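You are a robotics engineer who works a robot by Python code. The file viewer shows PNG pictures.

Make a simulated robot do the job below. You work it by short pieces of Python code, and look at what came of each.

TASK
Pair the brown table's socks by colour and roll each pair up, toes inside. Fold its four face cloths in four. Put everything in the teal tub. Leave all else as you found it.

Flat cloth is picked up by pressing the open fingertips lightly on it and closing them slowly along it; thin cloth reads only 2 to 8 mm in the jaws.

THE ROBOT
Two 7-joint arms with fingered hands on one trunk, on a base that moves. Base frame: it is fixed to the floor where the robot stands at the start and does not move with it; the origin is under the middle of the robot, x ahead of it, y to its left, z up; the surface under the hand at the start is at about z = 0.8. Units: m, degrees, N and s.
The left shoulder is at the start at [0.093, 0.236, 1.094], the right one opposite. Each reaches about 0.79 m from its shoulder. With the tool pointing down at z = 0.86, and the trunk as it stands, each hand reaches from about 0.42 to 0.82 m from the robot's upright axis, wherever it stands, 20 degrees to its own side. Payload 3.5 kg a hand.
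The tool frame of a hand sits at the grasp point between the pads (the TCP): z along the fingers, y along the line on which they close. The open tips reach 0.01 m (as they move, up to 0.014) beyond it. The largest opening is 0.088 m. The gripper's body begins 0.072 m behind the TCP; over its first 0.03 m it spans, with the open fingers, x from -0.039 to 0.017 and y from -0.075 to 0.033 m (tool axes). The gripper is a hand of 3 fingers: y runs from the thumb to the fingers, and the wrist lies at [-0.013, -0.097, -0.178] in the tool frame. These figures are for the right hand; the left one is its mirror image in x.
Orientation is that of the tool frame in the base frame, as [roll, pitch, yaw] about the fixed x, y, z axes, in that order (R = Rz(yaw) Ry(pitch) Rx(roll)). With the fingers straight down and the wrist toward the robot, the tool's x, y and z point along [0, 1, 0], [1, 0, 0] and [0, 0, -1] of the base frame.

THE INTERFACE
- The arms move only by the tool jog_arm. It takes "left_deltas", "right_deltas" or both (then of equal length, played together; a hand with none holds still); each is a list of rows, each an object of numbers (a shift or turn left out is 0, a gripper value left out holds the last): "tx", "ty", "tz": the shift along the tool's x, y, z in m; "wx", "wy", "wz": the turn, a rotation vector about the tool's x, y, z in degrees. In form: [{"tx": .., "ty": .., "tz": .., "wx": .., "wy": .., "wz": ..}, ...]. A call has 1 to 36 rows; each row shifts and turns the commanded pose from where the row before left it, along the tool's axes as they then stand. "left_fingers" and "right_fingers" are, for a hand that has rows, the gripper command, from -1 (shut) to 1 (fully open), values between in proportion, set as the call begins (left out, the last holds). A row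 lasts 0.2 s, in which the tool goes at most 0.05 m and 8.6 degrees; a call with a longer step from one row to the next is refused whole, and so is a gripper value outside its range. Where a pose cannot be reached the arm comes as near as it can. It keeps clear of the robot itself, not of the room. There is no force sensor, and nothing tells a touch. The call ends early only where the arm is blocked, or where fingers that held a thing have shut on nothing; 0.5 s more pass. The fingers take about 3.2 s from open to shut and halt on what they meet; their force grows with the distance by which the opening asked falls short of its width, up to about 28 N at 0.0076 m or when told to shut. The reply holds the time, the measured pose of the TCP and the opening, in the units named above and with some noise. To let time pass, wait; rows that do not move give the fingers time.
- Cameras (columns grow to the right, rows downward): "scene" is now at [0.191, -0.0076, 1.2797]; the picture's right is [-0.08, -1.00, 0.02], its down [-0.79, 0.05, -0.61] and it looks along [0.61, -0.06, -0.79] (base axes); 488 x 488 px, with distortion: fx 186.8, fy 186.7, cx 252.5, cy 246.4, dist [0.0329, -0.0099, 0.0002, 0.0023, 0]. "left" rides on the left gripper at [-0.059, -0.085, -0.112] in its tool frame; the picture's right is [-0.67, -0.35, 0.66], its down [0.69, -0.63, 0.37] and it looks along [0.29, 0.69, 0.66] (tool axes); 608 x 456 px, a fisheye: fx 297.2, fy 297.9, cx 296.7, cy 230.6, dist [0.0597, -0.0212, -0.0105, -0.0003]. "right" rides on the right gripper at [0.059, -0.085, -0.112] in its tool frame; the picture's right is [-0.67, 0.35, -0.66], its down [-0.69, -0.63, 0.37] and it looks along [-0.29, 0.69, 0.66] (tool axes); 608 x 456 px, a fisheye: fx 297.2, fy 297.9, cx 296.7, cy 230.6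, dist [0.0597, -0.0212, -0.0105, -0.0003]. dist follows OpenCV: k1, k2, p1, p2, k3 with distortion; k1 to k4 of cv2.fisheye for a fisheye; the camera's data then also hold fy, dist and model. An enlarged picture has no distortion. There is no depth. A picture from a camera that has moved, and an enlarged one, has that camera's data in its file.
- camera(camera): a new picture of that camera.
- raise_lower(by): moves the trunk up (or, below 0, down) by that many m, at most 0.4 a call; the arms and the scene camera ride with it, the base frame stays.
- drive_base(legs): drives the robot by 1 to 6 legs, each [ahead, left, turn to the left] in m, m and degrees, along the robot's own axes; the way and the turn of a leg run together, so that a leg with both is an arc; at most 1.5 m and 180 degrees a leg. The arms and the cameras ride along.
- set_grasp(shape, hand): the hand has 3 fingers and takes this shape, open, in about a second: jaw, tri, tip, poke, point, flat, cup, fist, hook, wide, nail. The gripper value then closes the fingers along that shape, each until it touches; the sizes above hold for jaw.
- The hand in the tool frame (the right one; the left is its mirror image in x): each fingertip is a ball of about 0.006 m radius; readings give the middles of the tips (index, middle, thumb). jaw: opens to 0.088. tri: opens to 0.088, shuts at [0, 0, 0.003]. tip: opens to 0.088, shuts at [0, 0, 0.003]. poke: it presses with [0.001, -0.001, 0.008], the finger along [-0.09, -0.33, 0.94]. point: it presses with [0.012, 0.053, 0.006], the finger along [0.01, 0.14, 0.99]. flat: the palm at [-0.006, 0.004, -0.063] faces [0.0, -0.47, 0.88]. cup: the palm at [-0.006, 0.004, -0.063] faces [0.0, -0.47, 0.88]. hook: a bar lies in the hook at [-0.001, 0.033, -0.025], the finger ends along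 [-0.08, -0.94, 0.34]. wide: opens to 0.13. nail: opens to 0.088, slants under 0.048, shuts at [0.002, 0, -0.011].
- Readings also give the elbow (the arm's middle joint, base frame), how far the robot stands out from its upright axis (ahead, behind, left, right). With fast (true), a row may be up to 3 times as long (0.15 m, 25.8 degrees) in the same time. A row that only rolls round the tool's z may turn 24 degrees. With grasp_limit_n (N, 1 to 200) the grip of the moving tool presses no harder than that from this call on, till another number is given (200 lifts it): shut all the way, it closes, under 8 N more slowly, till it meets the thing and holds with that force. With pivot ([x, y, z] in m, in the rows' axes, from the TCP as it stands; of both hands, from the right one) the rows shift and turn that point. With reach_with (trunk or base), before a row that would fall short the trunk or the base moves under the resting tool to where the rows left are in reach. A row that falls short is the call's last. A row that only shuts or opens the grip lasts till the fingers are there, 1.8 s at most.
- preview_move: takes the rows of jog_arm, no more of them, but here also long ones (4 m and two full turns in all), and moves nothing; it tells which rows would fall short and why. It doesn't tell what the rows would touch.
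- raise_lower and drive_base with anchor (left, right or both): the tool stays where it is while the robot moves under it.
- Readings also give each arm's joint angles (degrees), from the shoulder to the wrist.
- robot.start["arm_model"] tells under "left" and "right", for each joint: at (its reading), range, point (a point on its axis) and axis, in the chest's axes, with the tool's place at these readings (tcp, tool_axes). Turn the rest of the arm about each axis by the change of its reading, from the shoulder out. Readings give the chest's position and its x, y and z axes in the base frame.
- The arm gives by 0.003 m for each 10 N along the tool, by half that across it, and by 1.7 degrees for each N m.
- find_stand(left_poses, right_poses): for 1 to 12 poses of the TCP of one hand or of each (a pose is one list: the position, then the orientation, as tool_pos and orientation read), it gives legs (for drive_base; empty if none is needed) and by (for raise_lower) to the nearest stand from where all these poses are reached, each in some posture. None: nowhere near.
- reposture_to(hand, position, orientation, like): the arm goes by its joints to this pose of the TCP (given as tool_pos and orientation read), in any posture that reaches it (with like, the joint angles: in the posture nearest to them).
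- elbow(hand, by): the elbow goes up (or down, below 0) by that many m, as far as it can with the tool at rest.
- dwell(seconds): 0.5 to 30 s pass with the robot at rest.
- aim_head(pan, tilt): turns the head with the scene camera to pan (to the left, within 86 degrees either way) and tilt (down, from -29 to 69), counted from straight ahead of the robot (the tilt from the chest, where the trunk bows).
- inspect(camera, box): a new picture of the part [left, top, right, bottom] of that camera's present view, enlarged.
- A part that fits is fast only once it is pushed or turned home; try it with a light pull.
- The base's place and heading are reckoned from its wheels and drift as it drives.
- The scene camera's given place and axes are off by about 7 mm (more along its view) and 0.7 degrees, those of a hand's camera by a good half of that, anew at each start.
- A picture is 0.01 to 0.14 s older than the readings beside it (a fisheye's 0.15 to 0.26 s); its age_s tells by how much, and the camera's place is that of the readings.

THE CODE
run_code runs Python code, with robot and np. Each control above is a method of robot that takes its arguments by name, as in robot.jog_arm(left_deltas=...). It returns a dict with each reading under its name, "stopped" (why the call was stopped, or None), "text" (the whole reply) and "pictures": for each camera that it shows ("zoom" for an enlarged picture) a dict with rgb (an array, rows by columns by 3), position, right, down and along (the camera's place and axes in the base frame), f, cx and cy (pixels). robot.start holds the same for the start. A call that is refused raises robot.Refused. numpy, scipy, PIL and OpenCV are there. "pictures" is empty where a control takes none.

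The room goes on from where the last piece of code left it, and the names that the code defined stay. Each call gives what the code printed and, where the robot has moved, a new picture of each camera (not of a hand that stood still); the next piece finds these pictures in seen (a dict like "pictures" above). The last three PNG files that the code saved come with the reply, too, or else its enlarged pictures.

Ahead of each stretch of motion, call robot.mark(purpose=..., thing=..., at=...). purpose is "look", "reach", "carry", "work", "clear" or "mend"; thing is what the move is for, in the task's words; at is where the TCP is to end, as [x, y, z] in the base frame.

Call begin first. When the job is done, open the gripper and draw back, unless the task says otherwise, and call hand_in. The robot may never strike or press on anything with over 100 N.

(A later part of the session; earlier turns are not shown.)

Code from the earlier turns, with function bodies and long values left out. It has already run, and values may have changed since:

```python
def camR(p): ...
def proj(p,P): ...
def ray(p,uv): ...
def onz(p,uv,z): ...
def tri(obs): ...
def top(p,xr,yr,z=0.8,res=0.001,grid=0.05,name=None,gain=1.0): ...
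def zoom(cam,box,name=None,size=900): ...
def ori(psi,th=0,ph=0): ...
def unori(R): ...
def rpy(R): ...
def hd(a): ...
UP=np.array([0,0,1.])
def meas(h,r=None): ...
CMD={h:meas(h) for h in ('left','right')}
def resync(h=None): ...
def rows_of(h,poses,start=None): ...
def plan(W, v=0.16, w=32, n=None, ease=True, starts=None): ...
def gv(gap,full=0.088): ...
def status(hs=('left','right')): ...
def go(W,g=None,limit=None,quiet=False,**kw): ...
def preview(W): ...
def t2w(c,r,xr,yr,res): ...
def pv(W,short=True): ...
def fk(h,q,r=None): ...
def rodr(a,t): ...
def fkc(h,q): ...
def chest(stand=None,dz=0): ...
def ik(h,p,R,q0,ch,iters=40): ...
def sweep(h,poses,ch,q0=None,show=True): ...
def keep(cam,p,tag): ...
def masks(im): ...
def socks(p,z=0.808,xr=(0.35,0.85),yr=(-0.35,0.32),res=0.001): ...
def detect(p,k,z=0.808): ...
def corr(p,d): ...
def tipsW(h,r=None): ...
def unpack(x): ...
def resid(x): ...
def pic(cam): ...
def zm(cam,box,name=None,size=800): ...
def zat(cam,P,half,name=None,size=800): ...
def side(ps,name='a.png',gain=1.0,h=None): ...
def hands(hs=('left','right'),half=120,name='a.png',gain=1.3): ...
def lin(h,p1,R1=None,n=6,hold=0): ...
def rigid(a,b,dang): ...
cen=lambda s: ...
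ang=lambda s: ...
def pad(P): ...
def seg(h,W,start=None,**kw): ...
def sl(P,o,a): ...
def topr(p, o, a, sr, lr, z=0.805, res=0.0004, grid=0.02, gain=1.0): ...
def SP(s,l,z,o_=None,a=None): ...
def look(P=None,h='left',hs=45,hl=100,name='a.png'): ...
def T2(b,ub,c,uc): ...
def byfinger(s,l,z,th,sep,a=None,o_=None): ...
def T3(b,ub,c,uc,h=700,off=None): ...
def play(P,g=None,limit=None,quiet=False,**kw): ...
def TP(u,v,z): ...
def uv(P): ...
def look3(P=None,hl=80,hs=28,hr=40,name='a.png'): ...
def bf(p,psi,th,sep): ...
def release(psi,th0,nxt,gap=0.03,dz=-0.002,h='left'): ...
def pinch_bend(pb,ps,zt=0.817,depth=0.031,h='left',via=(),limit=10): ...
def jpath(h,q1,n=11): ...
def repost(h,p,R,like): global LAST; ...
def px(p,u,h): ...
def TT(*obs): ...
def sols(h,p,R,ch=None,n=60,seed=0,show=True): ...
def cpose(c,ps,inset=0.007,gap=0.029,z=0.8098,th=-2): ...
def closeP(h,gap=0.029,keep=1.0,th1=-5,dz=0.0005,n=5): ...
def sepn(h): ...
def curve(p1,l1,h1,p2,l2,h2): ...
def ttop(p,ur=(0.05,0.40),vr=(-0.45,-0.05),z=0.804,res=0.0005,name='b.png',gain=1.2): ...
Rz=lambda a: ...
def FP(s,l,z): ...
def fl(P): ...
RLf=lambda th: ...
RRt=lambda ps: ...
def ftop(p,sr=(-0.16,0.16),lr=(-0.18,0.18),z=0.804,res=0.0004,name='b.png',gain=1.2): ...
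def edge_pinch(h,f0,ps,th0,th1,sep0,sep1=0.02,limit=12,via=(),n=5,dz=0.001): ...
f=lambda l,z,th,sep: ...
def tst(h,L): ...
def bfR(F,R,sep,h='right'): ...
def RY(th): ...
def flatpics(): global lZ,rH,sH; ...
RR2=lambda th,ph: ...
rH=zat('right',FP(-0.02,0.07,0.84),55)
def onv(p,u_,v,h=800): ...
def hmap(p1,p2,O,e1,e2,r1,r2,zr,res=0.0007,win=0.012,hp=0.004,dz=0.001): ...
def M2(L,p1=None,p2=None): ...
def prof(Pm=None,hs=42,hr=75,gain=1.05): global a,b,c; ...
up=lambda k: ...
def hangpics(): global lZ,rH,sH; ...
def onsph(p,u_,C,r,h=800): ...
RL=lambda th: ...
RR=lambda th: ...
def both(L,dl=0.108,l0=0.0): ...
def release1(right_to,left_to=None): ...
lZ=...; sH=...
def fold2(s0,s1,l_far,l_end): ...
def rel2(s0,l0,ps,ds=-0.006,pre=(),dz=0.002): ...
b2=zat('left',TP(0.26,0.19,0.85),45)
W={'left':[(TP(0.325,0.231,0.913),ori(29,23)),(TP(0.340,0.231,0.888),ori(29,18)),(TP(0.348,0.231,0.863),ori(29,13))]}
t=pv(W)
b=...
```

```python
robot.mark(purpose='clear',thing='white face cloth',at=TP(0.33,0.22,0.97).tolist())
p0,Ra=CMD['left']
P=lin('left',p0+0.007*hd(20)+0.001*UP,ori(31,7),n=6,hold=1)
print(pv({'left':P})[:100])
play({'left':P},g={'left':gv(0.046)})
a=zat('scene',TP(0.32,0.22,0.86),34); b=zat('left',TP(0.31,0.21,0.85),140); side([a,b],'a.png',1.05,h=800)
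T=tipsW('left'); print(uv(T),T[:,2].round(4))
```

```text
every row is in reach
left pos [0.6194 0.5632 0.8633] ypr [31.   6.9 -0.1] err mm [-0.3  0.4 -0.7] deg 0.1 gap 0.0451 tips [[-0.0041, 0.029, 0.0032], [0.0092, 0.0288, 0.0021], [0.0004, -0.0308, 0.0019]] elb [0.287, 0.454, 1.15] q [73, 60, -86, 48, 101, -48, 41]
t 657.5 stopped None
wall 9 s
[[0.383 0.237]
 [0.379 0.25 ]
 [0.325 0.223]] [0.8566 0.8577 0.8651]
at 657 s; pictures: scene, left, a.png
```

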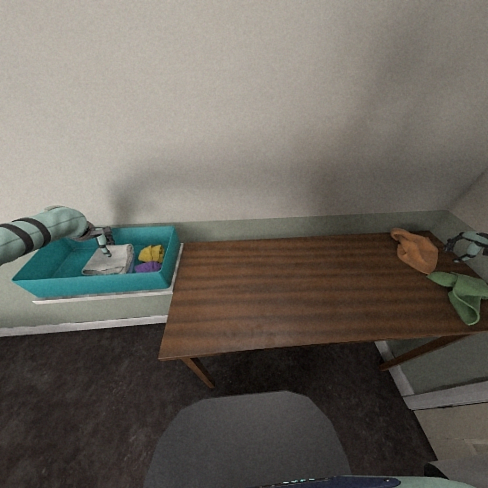

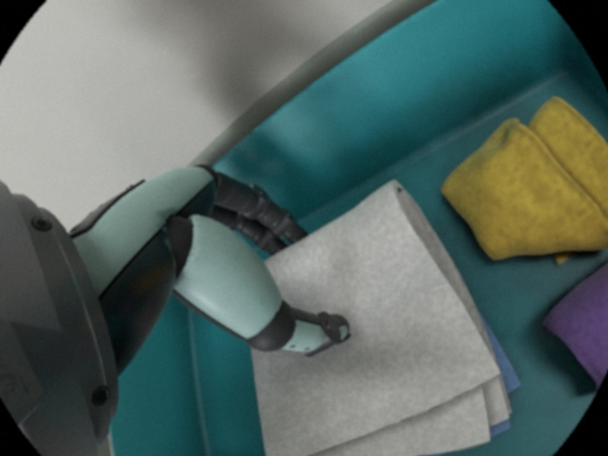

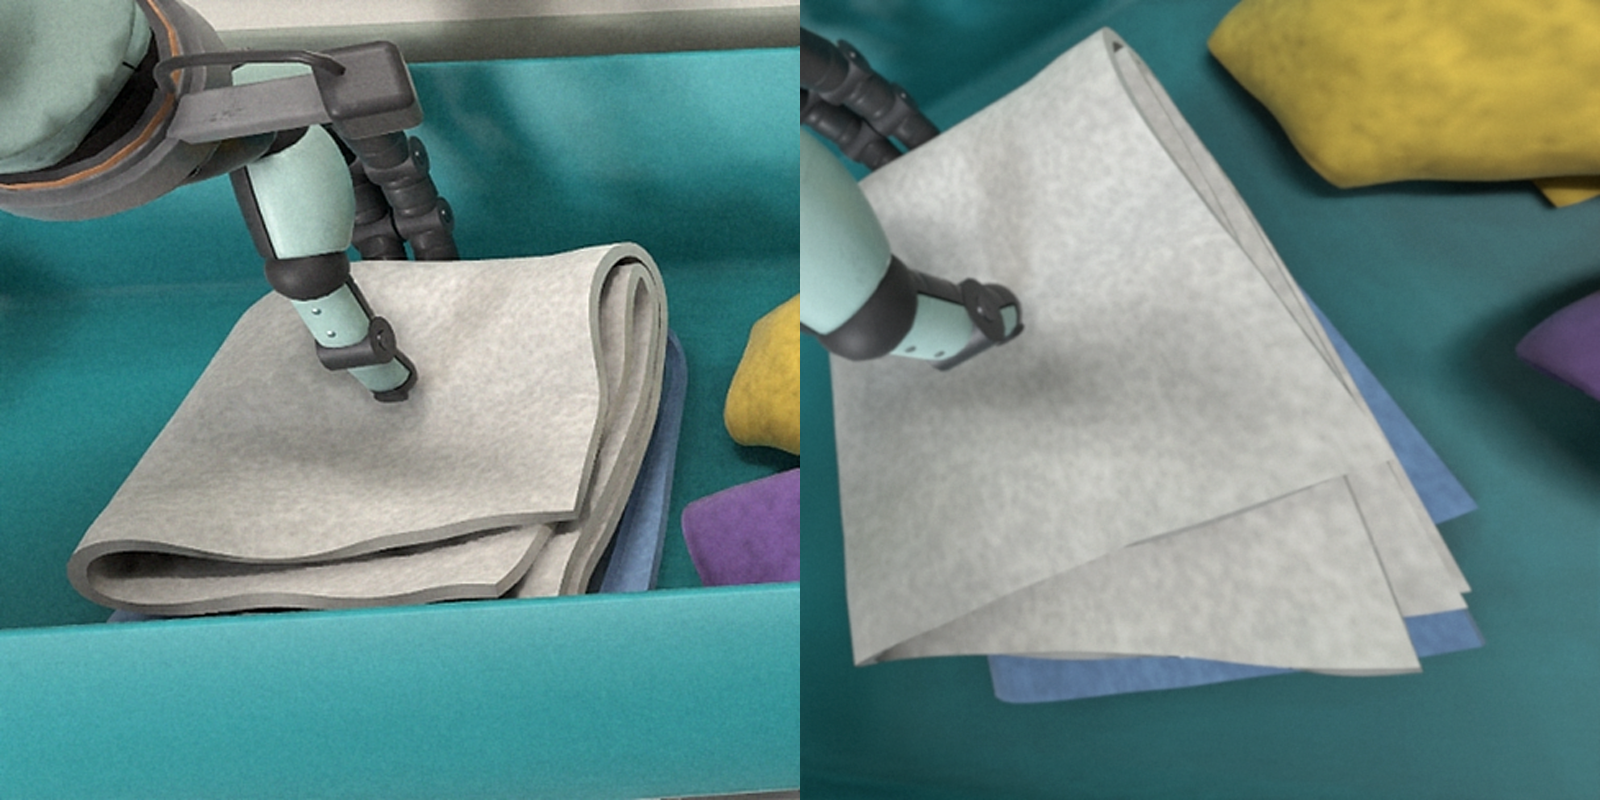

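```python
M2([('c1',(577,512),(590,461)),('c2',(498,585),(620,670)),('tl',(72,565),(56,662)),('spR',(625,243),(308,28))])
for nm,u2,z in [('c3',(665,608),0.835),('c4',(669,590),0.831)]: print(nm,uv(onz(b,px(b,[u2],800),z)))
rO=zat('right',np.array([0.735,-0.6,0.805]),50); sO2=zat('scene',np.array([0.735,-0.6,0.805]),16); side([rO,sO2],'a.png',1.5,h=800)
```

```text
c1 [[0.284 0.164]] 0.848 0.0007
c2 [[0.258 0.174]] 0.85 0.0002
tl [[0.263 0.283]] 0.865 0.0004
spR [[0.378 0.173]] 0.868 0.0002
c3 [[0.26  0.166]]
c4 [[0.262 0.164]]
at 657 s; pictures: a.png
```

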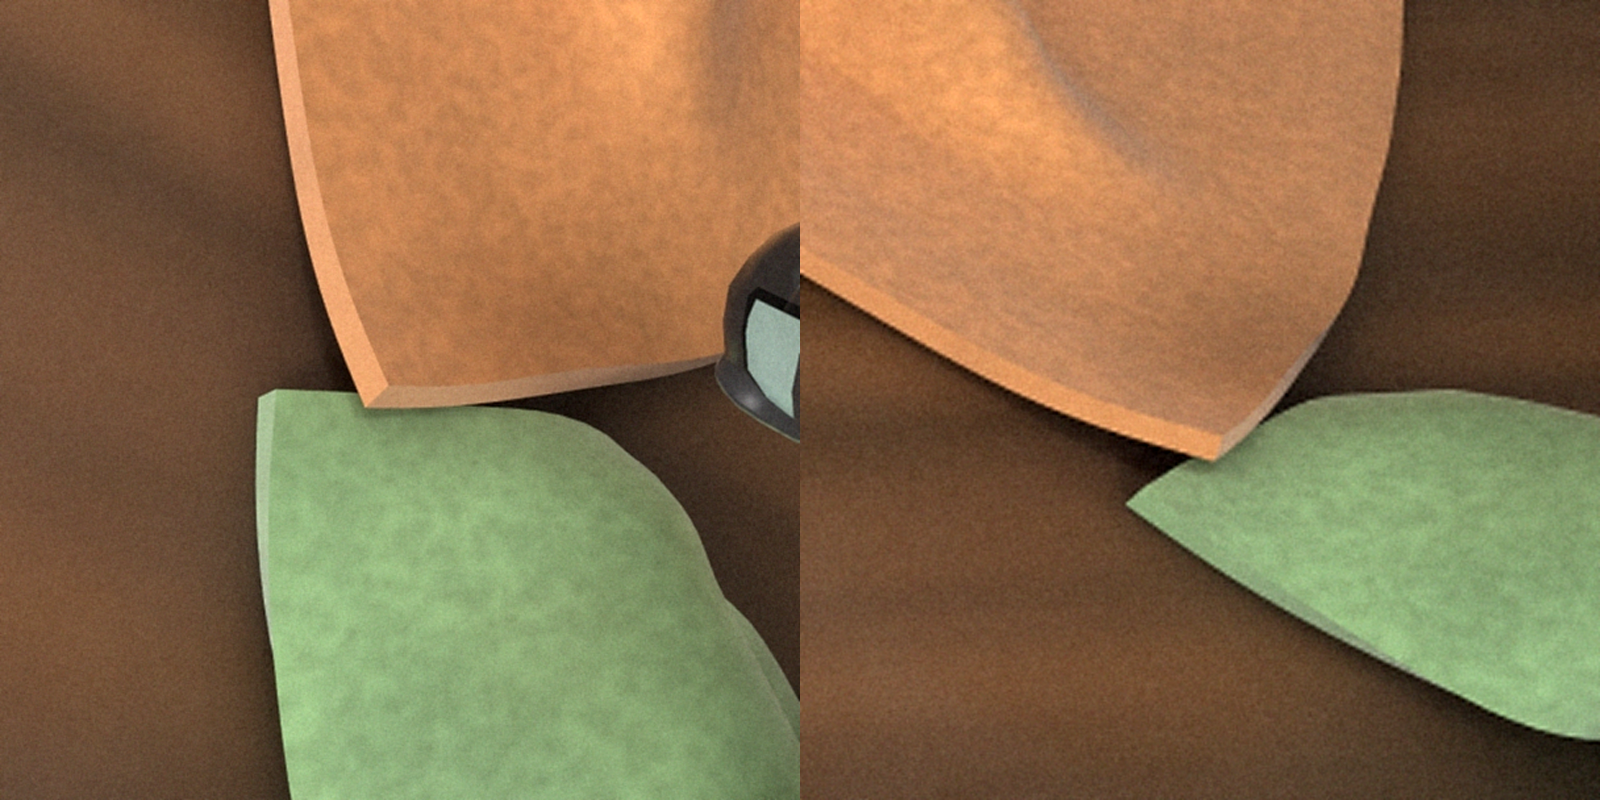

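```python
Ko,e=TT((rO,(388,386),800),(sO2,(424,435),800)); print(Ko.round(4),e)
Kg,e=TT((rO,(273,390),800),(sO2,(328,503),800)); print(Kg.round(4),e)
E1=curve(rO,[(345,290),(312,170),(295,50)],800,sO2,[(424,435),(300,398),(150,333),(0,258)],800); print(E1.round(4))
E2=curve(rO,[(500,381),(600,371),(700,357)],800,sO2,[(424,435),(470,392),(530,320),(557,275),(580,180),(600,50)],800); print(E2.round(4))
us,vs,Z,Cc=hmap(rO,sO2,np.zeros(3),hd(0),hd(90),(0.68,0.80),(-0.66,-0.55),(0.795,0.85),res=0.0006,win=0.012)
vv=np.arange(-0.565,-0.645,-0.01)
print('x\\y  ',' '.join(' %.3f '%v for v in vv))
for u in np.arange(0.79,0.685,-0.01):
    i=np.argmin(abs(us-u)); print('%.3f'%u,' '.join(('%.3f/%d'%(Z[i,j],Cc[i,j]*10) if Cc[i,j]>0.4 else '  --   ') for j in [np.argmin(abs(vs-v)) for v in vv]))
```

```text
[ 0.7271 -0.5951  0.8089] 0.00042483883953148386
[ 0.7238 -0.5882  0.795 ] 0.0009798864085753215
[[ 0.7354 -0.5853  0.8039  0.    ]
 [ 0.7456 -0.5737  0.8013  0.0001]
 [ 0.7582 -0.5631  0.7978  0.    ]]
[[ 0.7367 -0.6064  0.8101  0.    ]
 [ 0.7487 -0.619   0.8067  0.    ]
 [ 0.7627 -0.633   0.8028  0.    ]]
x\y    -0.565   -0.575   -0.585   -0.595   -0.605   -0.615   -0.625   -0.635   -0.645 
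0.790   --      --      --      --    0.803/5 0.799/4   --      --      --   
0.780   --      --      --      --      --      --      --      --      --   
0.770   --      --      --      --      --    0.825/5 0.798/6 0.796/4   --   
0.760 0.796/7 0.796/5   --      --    0.834/4 0.802/7 0.802/9 0.801/8 0.799/4
0.750 0.796/8 0.797/8 0.799/5   --    0.805/7 0.805/8 0.803/8 0.802/8 0.809/4
0.740 0.797/8 0.797/8 0.798/7 0.803/6 0.806/8 0.805/8 0.802/7 0.808/7 0.812/5
0.730 0.797/7 0.798/8 0.799/8 0.801/6 0.807/8 0.806/8 0.806/7 0.811/6   --   
0.720   --    0.797/7 0.796/8 0.796/8 0.802/7 0.806/7 0.810/6   --    0.795/4
0.710   --    0.798/4 0.796/9 0.796/9 0.796/8 0.795/5 0.811/4 0.805/4 0.799/4
0.700   --      --    0.797/6 0.796/9 0.797/8 0.797/6 0.817/4 0.811/4 0.805/5
0.690 0.828/7   --    0.799/4 0.797/6 0.797/5 0.797/4 0.823/5 0.817/5 0.811/6
at 657 s; pictures: none, as the robot has not moved
```

```python
Ko=onz(rO,px(rO,[(388,386)],800),0.812)[0]; print(Ko.round(4))
pO,RO=cpose(Ko,0,inset=0.008,gap=0.026,z=0.811)
p0,Ra=CMD['left']
WL=[(p0+0.003*hd(20)+UP*0.035,ori(31,5)),(p0-0.005*hd(20)+UP*0.08,ori(29,4)),(TP(0.31,0.19,1.0),ori(26,3))]
WR=[(pO+UP*0.06,ori(1,-3)),(pO+UP*0.02,RO),(pO,RO)]
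P=pad({'left':seg('left',WL,v=[0.05,0.09,0.1]),'right':seg('right',WR,v=[0.09,0.06,0.04])}); t=pv(P); print(t[:200])
if t.startswith('every'):
    robot.mark(purpose='reach',thing='orange face cloth',at=pO.tolist())
    play(P,g={'right':gv(0.026)}); print(tipsW('right').round(4))
    a=zat('scene',TP(0.32,0.22,0.86),40); b=zat('right',pO,110); side([a,b],'a.png',1.15,h=800)
```

```text
[ 0.726  -0.5939  0.812 ]
right hand would fall short: row 8, 9, 10 (row 8: the arm is stretched; short by 0.008 m and 0.0 degrees; the last pose is in reach with the trunk moved by -0.15 m; with reach_with the robot looks for
at 657 s; pictures: scene
```

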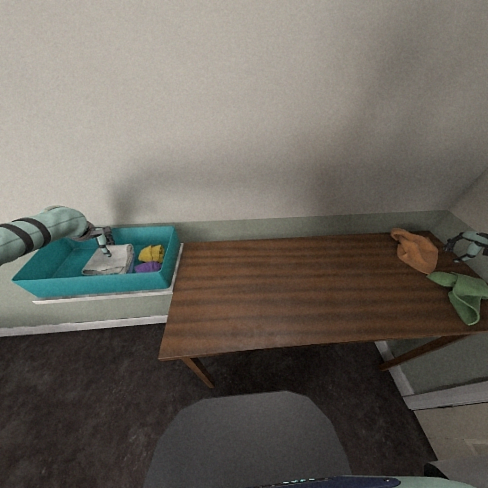

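```python
for ps_,ph_ in ((-12,0),(-12,-6),(-18,-4),(-8,-9)):
    sep=0.026+0.0145; RO=ori(ps_,-2,ph_); pO=np.r_[Ko[:2],0.811]+0.008*hd(0)+sep/2*hd(ps_)
    L=[(pO,RO),(pO+0.012*hd(ps_),ori(ps_,-5,ph_))]; print(ps_,ph_,pv({'right':L})[:120]); sweep('right',L,chest())
```

```text
-12 0 right hand would fall short: row 2 (row 2: the arm is stretched; short by 0.006 m and 1.0 degrees; the last pose is in r
r [ 0.754 -0.598  0.811] [-12.  -2.   0.] err 0.000 [47, 57, -19, 12, 95, -44, -19] elb [ 0.43 -0.43  1.08] wr [ 0.65 -0.59  0.99]
r [ 0.766 -0.601  0.811] [-12.  -5.  -0.] err 0.004 [49, 56, -14, 9, 92, -40, -26] elb [ 0.44 -0.42  1.08] wr [ 0.65 -0.59  0.98]
-12 -6 every row is in reach
r [ 0.754 -0.598  0.811] [-12.  -2.  -6.] err 0.000 [41, 62, -30, 29, 87, -40, 0] elb [ 0.41 -0.45  1.07] wr [ 0.65 -0.57  0.99]
r [ 0.766 -0.601  0.811] [-12.  -5.  -6.] err 0.000 [43, 58, -25, 22, 86, -37, -9] elb [ 0.42 -0.44  1.07] wr [ 0.66 -0.57  0.98]
-18 -4 every row is in reach
r [ 0.753 -0.6    0.811] [-18.  -2.  -4.] err 0.000 [41, 62, -34, 29, 84, -40, 10] elb [ 0.41 -0.45  1.07] wr [ 0.66 -0.57  0.99]
r [ 0.765 -0.604  0.811] [-18.  -5.  -4.] err 0.000 [44, 59, -30, 23, 83, -36, 2] elb [ 0.42 -0.44  1.07] wr [ 0.66 -0.57  0.98]
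-8 -9 every row is in reach
r [ 0.754 -0.597  0.811] [-8. -2. -9.] err 0.000 [40, 62, -31, 31, 86, -39, -3] elb [ 0.4  -0.45  1.07] wr [ 0.65 -0.57  0.99]
r [ 0.766 -0.598  0.811] [-8. -5. -9.] err 0.000 [42, 59, -26, 25, 85, -36, -10] elb [ 0.41 -0.44  1.07] wr [ 0.66 -0.57  0.98]
at 657 s; pictures: scene
```

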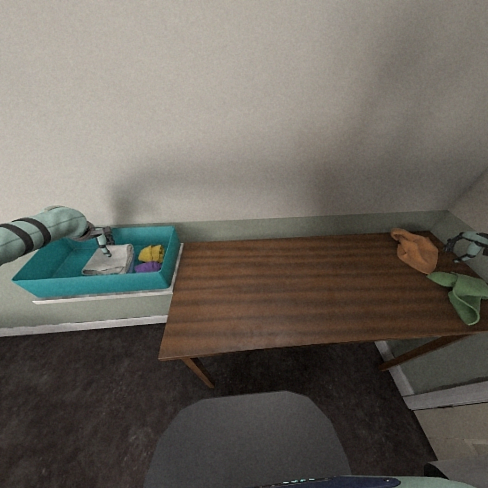

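```python
ps_,ph_=-11,-7; sep=0.026+0.0145; RO=ori(ps_,-2,ph_); pO=np.r_[Ko[:2],0.811]+0.008*hd(0)+sep/2*hd(ps_)
WR=[(pO+UP*0.06,ori(-8,-3,-5)),(pO+UP*0.02,RO),(pO,RO)]
P=pad({'left':seg('left',WL,v=[0.05,0.09,0.1]),'right':seg('right',WR,v=[0.09,0.06,0.04])}); t=pv(P); print(t[:200])
if t.startswith('every'):
    robot.mark(purpose='reach',thing='orange face cloth',at=pO.tolist())
    play(P,g={'right':gv(0.026)}); print(tipsW('right').round(4))
    a=zat('scene',TP(0.32,0.22,0.86),40); b=zat('right',pO,110); side([a,b],'a.png',1.15,h=800)
```

```text
every row is in reach
left pos [0.585  0.5119 0.9998] ypr [26.3  3.1 -0.2] err mm [-0.3  0.  -0.2] deg 0.4 gap 0.0451 tips [[-0.0041, 0.029, 0.0032], [0.0092, 0.0288, 0.0021], [0.0004, -0.0308, 0.0019]] elb [0.216, 0.491, 1.24] q [86, 81, -87, 84, 95, -59, 60]
right pos [ 0.7532 -0.5987  0.8135] ypr [-11.   -1.9  -7.3] err mm [-0.7 -0.9  2.5] deg 0.3 gap 0.0251 tips [[0.0048, 0.019, 0.0024], [-0.0089, 0.0187, 0.0028], [0.0005, -0.019, 0.002]] elb [0.402, -0.458, 1.077] q [39, 64, -34, 32, 87, -39, 2]
t 661.0 stopped None
wall 14 s
[[ 0.7728 -0.598   0.8111]
 [ 0.7699 -0.6113  0.8125]
 [ 0.7347 -0.5949  0.8108]]
at 661 s; pictures: scene, right, left, a.png
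```

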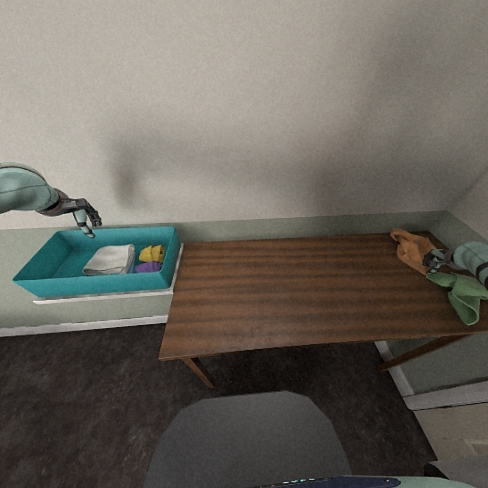

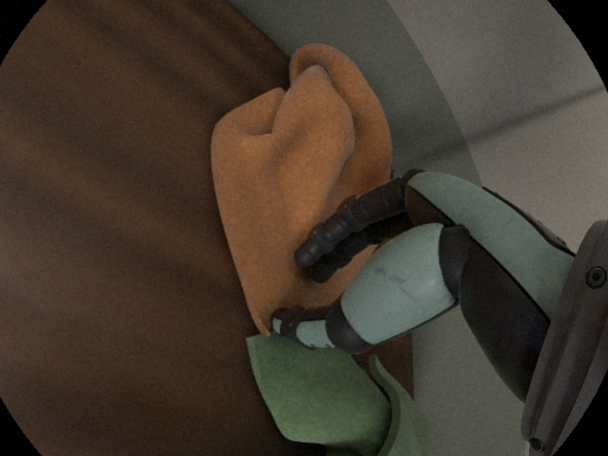

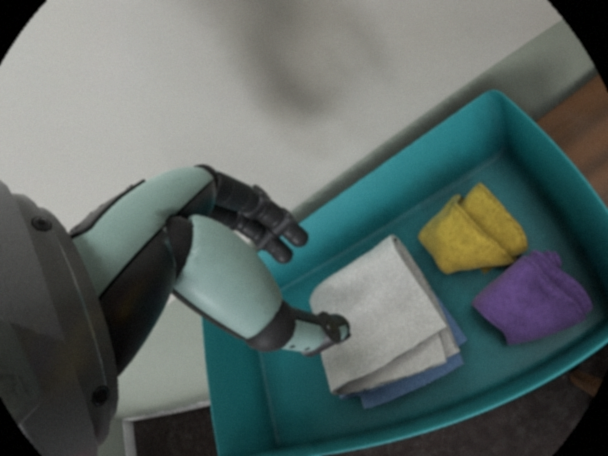

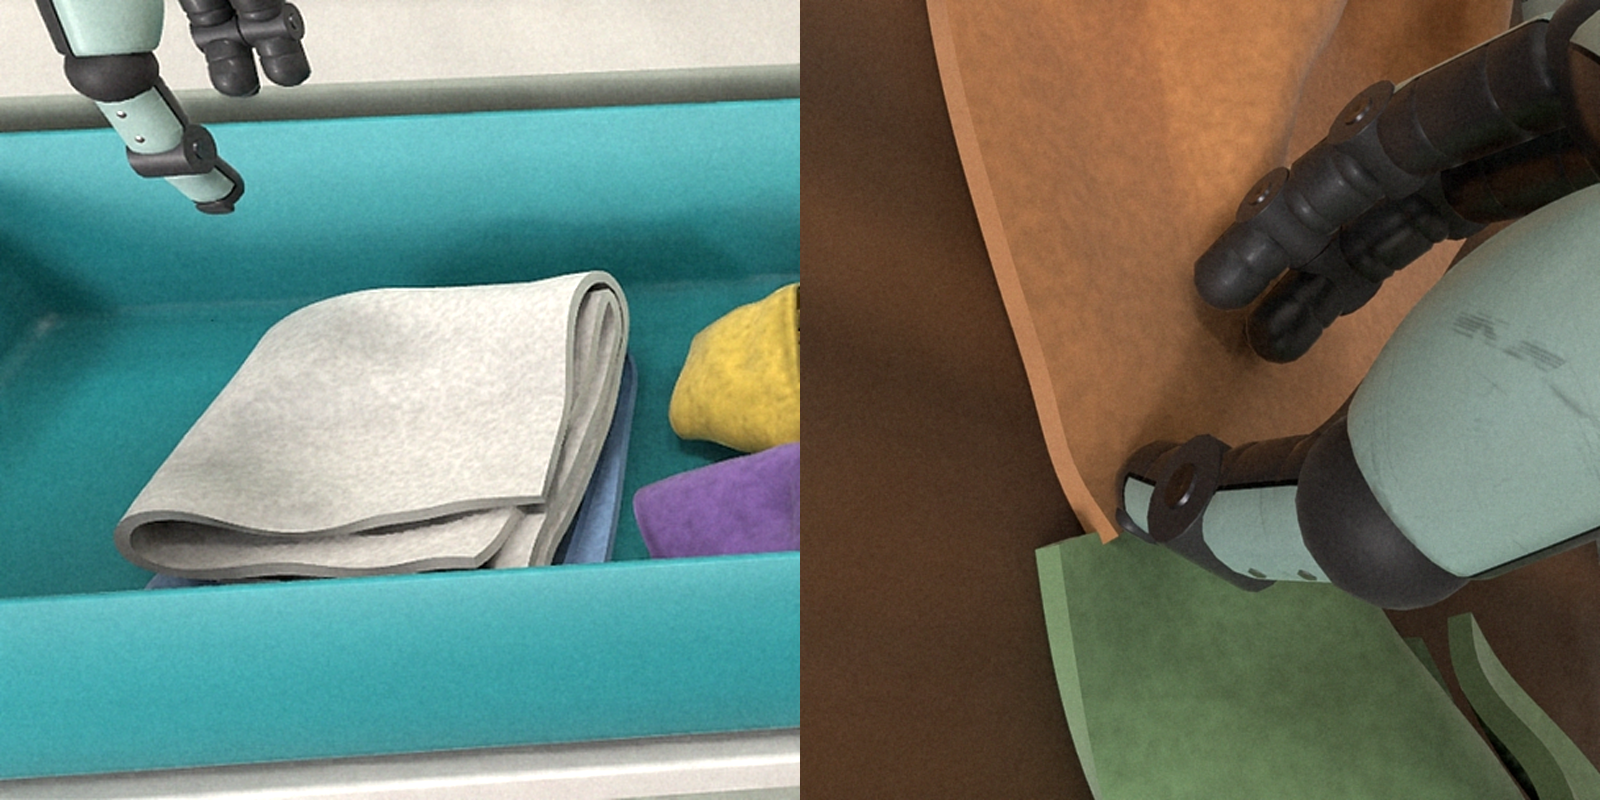

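```python
play({'right':closeP('right',0.026,0.9,th1=-3,dz=0.0005,n=6)},g={'right':-1},limit=12); print(sepn('right')); print(tipsW('right').round(4))
b=zat('right',meas('right')[0],100); a=zat('scene',meas('right')[0],18); side([a,b],'a.png',1.4,h=800)
```

```text
right pos [ 0.7632 -0.6008  0.8133] ypr [-11.1  -2.9  -6.9] err mm [-1.3 -1.   1.8] deg 0.2 gap 0.0 tips [[0.0049, 0.005, 0.0036], [-0.0098, 0.0042, 0.0036], [-0.001, -0.009, 0.004]] elb [0.421, -0.437, 1.076] q [44, 60, -31, 22, 90, -39, -8]
t 662.8 stopped None
wall 9 s
(array([15.2, 15.9]), 0.0)
[[ 0.7692 -0.5974  0.8094]
 [ 0.7655 -0.6116  0.8111]
 [ 0.7543 -0.6006  0.809 ]]
at 663 s; pictures: scene, right, a.png
```

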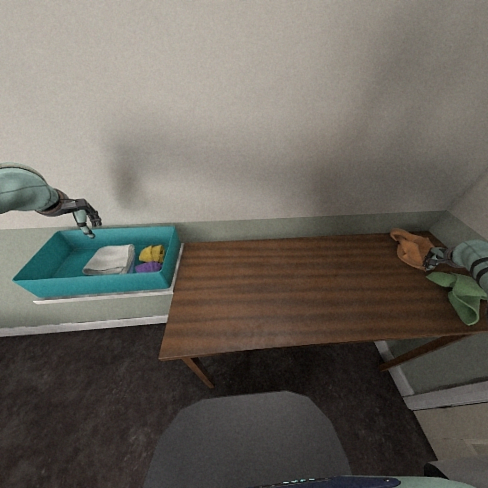

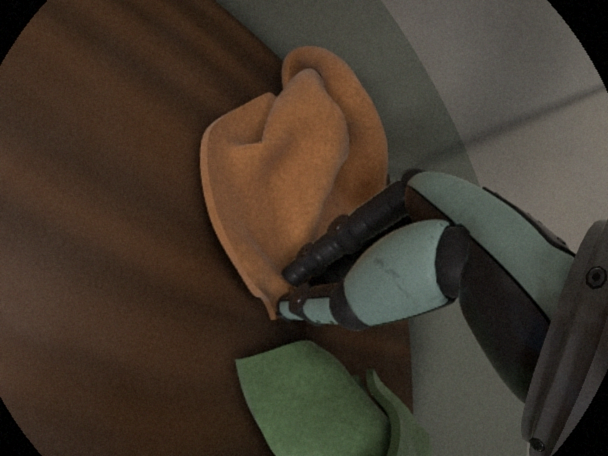

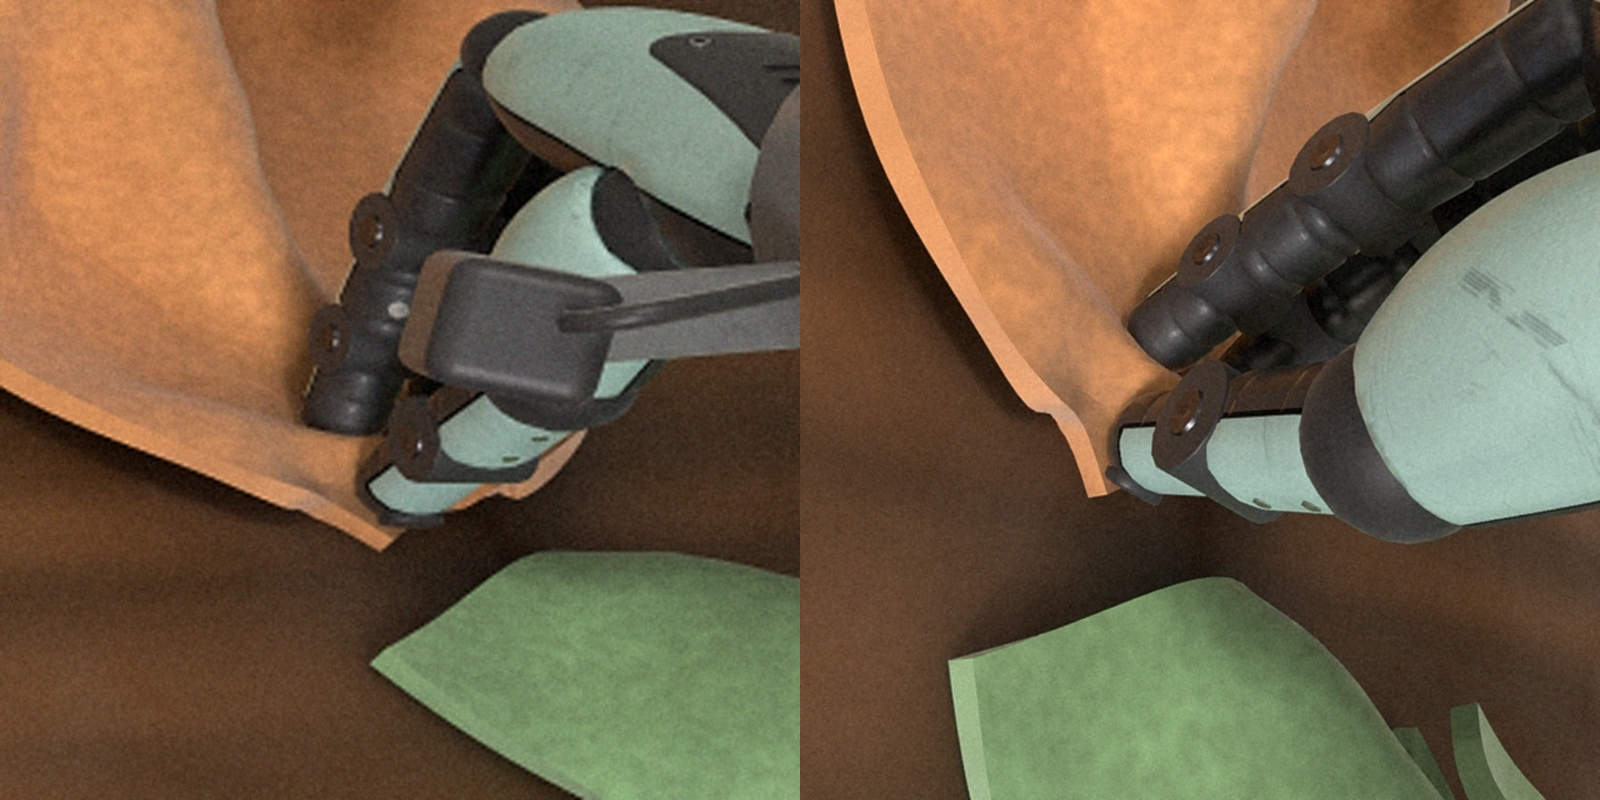

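```python
robot.mark(purpose='carry',thing='orange face cloth',at=TP(0.26,-0.27,1.175).tolist())
p0,Ra=CMD['right']
W={'right':[(p0+UP*0.02,ori(-11,-7,-7)),(p0+UP*0.07+np.array([0.008,0.005,0]),ori(-9,-12,-6))]}
go(W,v=0.05,w=15); print(sepn('right'))
b=zat('right',meas('right')[0],110); a=zat('scene',meas('right')[0],25); side([a,b],'a.png',1.4,h=800)
```

```text
right pos [ 0.7718 -0.596   0.882 ] ypr [ -9.1 -11.8  -5.8] err mm [-0.7 -1.2  0.5] deg 0.2 gap 0.0 tips [[0.0049, 0.005, 0.0036], [-0.0096, 0.0026, 0.0035], [-0.0015, -0.0076, 0.0038]] elb [0.371, -0.494, 1.105] q [33, 74, -31, 50, 83, -33, 12]
t 665.1 stopped None
wall 8 s
(array([14.1, 13. ]), 0.0)
at 665 s; pictures: scene, right, a.png
```

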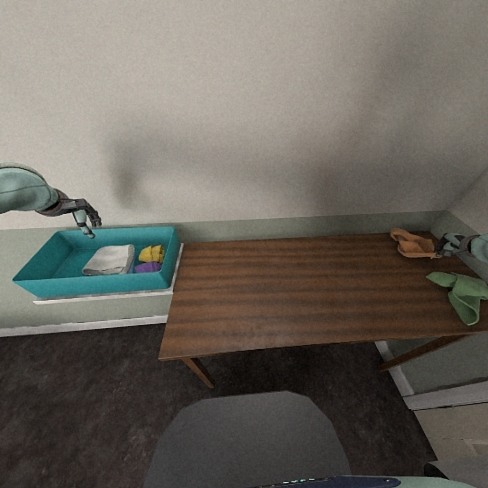

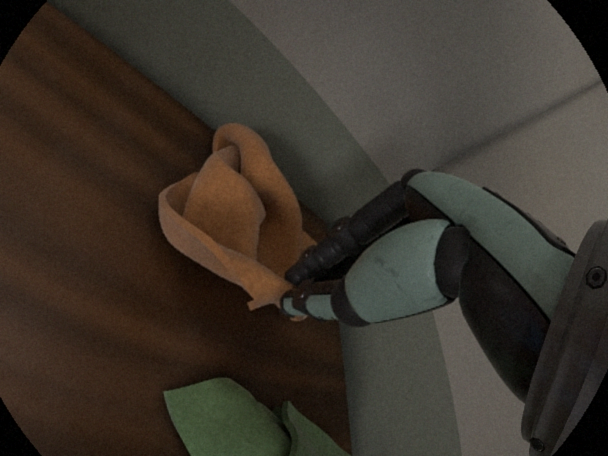

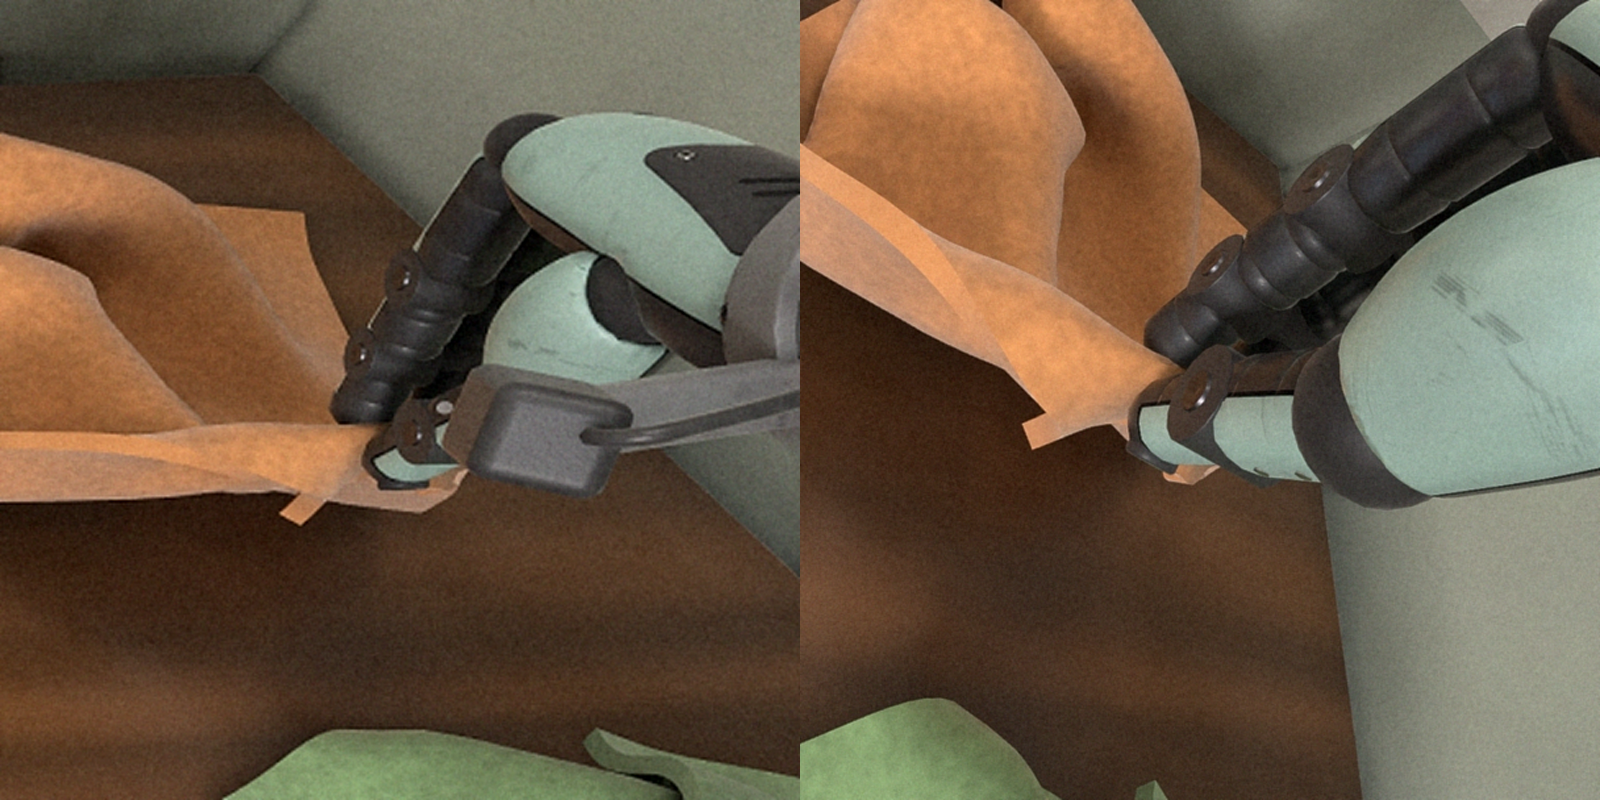

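```python
WR=[(np.array([0.795,-0.56,0.99]),ori(-5,-15,-4)),(np.array([0.775,-0.42,1.11]),ori(5,-15,-2)),(np.array([0.70,-0.17,1.165]),ori(22,-12,0)),(TP(0.26,-0.27,1.175),ori(40,-10,0))]
B=seg('right',WR,v=[0.09,0.13,0.16,0.14],w=25)
A=plan({'left':[(TP(0.265,0.07,1.05),ori(24,2,-22)),(TP(0.215,-0.04,1.06),ori(22,0,-50))]},n=len(B)-8)['left']
P=pad({'left':[CMD['left']]*8+A,'right':B}); t=pv(P); print(len(B),t[:200])
if t.startswith('every'):
    play(P,limit=12); print(sepn('right'))
```

```text
32 every row is in reach
left pos [0.5443 0.2678 1.0604] ypr [ 22.    0.1 -50.1] err mm [-0.2  1.4  0.4] deg 0.2 gap 0.0451 tips [[-0.0041, 0.029, 0.0032], [0.0092, 0.0288, 0.0021], [0.0004, -0.0308, 0.0019]] elb [0.158, 0.507, 1.236] q [74, 91, -74, 124, 64, -24, 110]
right pos [0.6408 0.0528 1.1744] ypr [ 40. -10.   0.] err mm [ 0.7  0.4 -0.6] deg 0.0 gap 0.0 tips [[0.0021, 0.0079, 0.0056], [-0.0087, -0.0023, 0.0016], [-0.0017, -0.0048, 0.0028]] elb [0.508, -0.301, 1.221] q [90, 47, -48, 101, 93, -94, 72]
t 672.5 stopped None
wall 19 s
(array([13.5,  7.5]), 0.0)
at 673 s; pictures: scene, right, left
```

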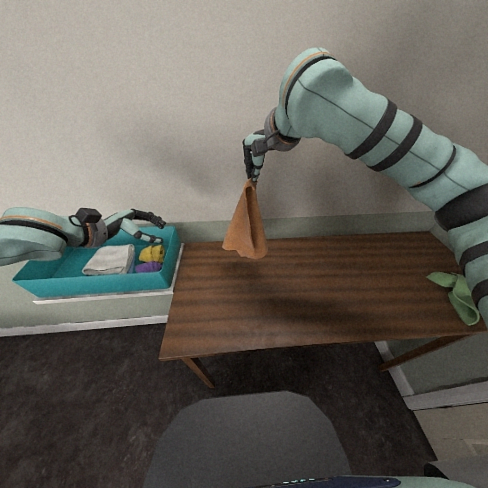

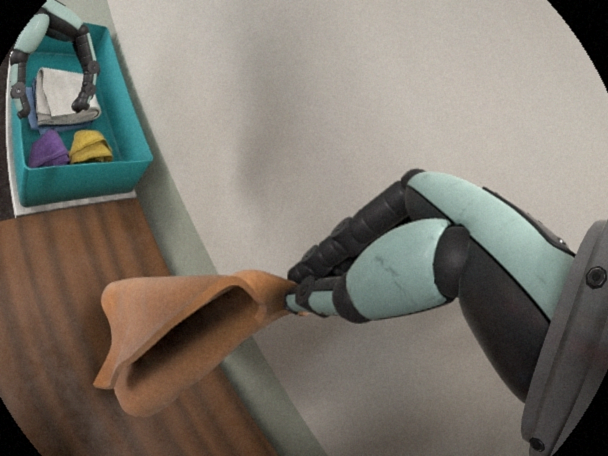

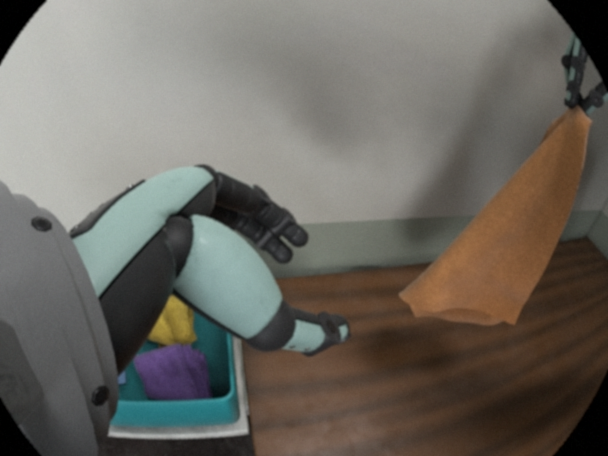

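```python
hangpics(); print(sepn('right'))
```

```text
(array([13.5,  7.5]), 0.0)
at 675 s; pictures: a.png, b.png
```

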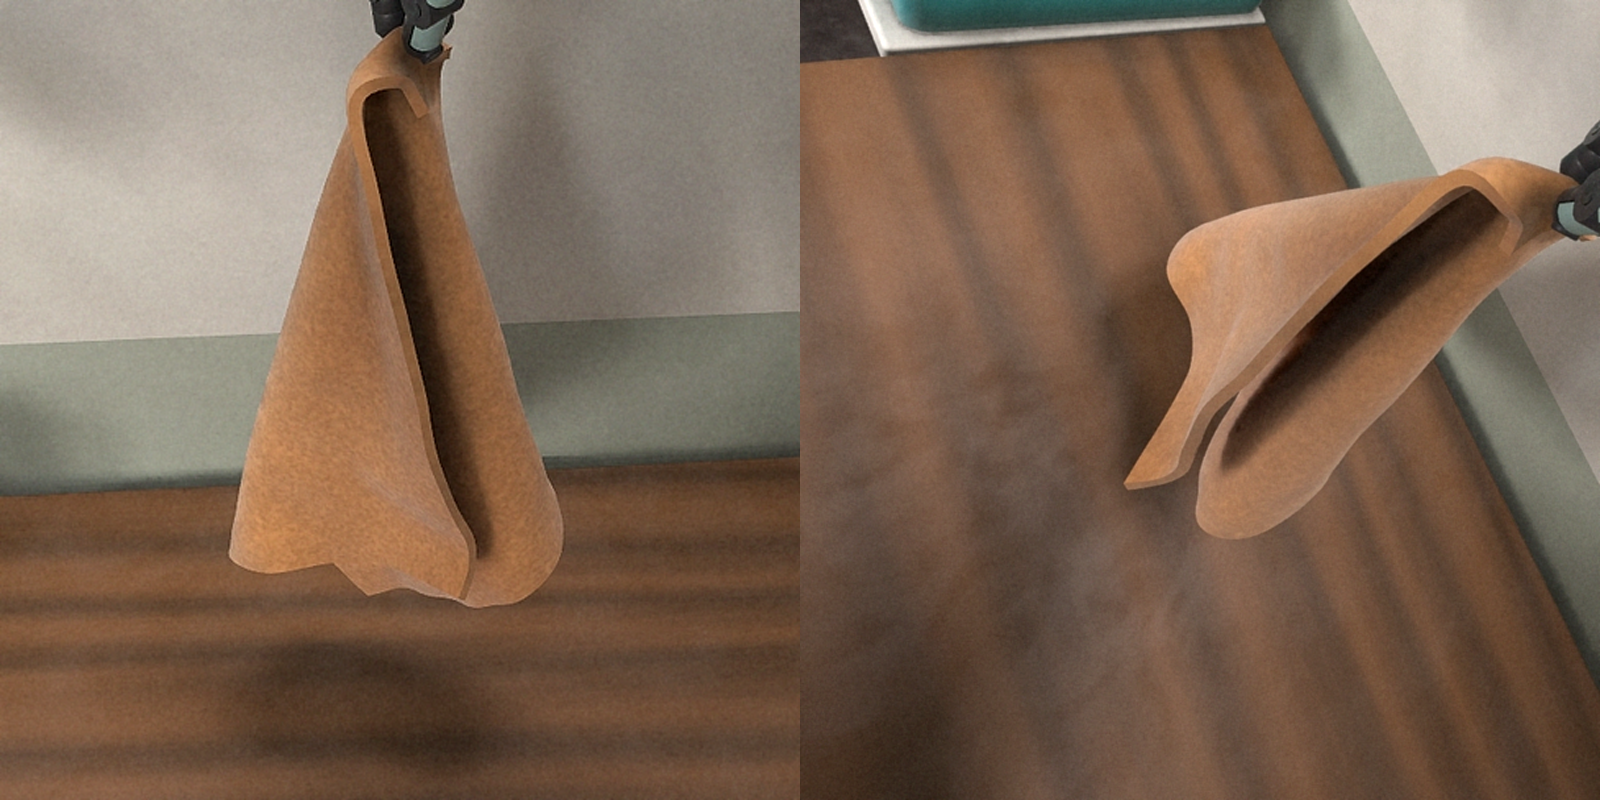

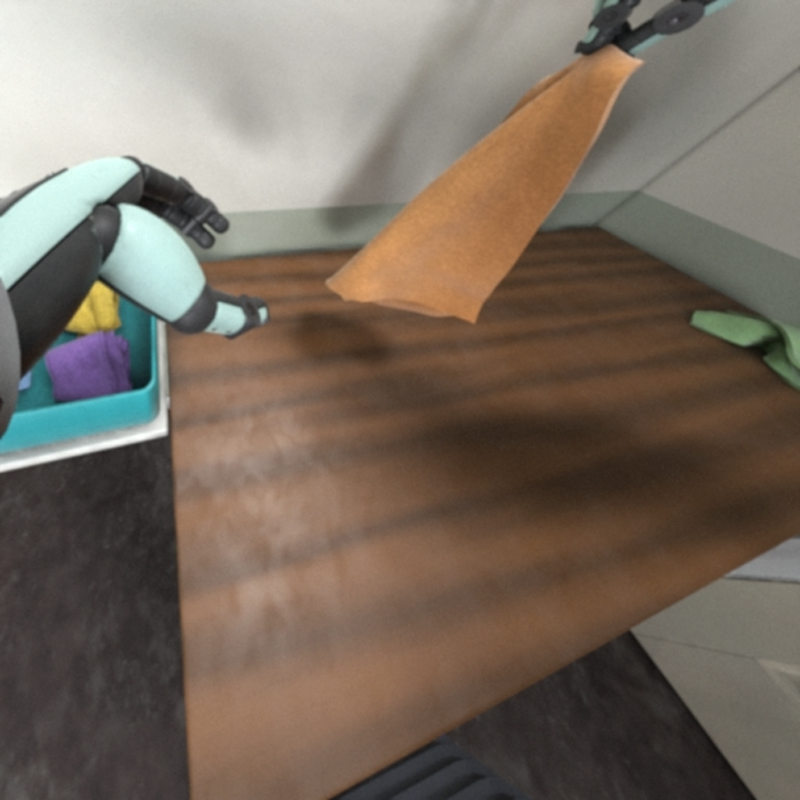

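```python
Kc,e=TT((sH,(465,598),800),(rH,(327,488),800),(lZ,(474,322),800)); print(uv(Kc),Kc[2].round(4),e)
E1=curve(sH,[(470,545),(440,480),(420,400),(395,290)],800,lZ,[(474,322),(490,295),(520,255),(560,195),(600,130),(640,62)],800); print(uv(E1[:,:3]),E1[:,2:].round(4))
E2=curve(lZ,[(445,316),(400,308),(350,299)],800,rH,[(327,488),(355,440),(385,385),(393,335),(370,280)],800); print(uv(E2[:,:3]),E2[:,2:].round(4))
z1=zat('scene',Kc,22); z2=zat('left',Kc,50); side([z1,z2],'a.png',1.15,h=800)
```

```text
[[ 0.198 -0.289]] 0.9597 0.0029496328403472694
[[ 0.209 -0.293]
 [ 0.21  -0.28 ]
 [ 0.215 -0.272]
 [ 0.221 -0.264]] [[0.9831 0.0001]
 [1.018  0.0001]
 [1.0545 0.0002]
 [1.0984 0.0001]]
[[ 0.214 -0.276]
 [ 0.238 -0.255]
 [ 0.254 -0.212]] [[0.9478 0.    ]
 [0.9277 0.    ]
 [0.9173 0.0073]]
at 679 s; pictures: a.png
```

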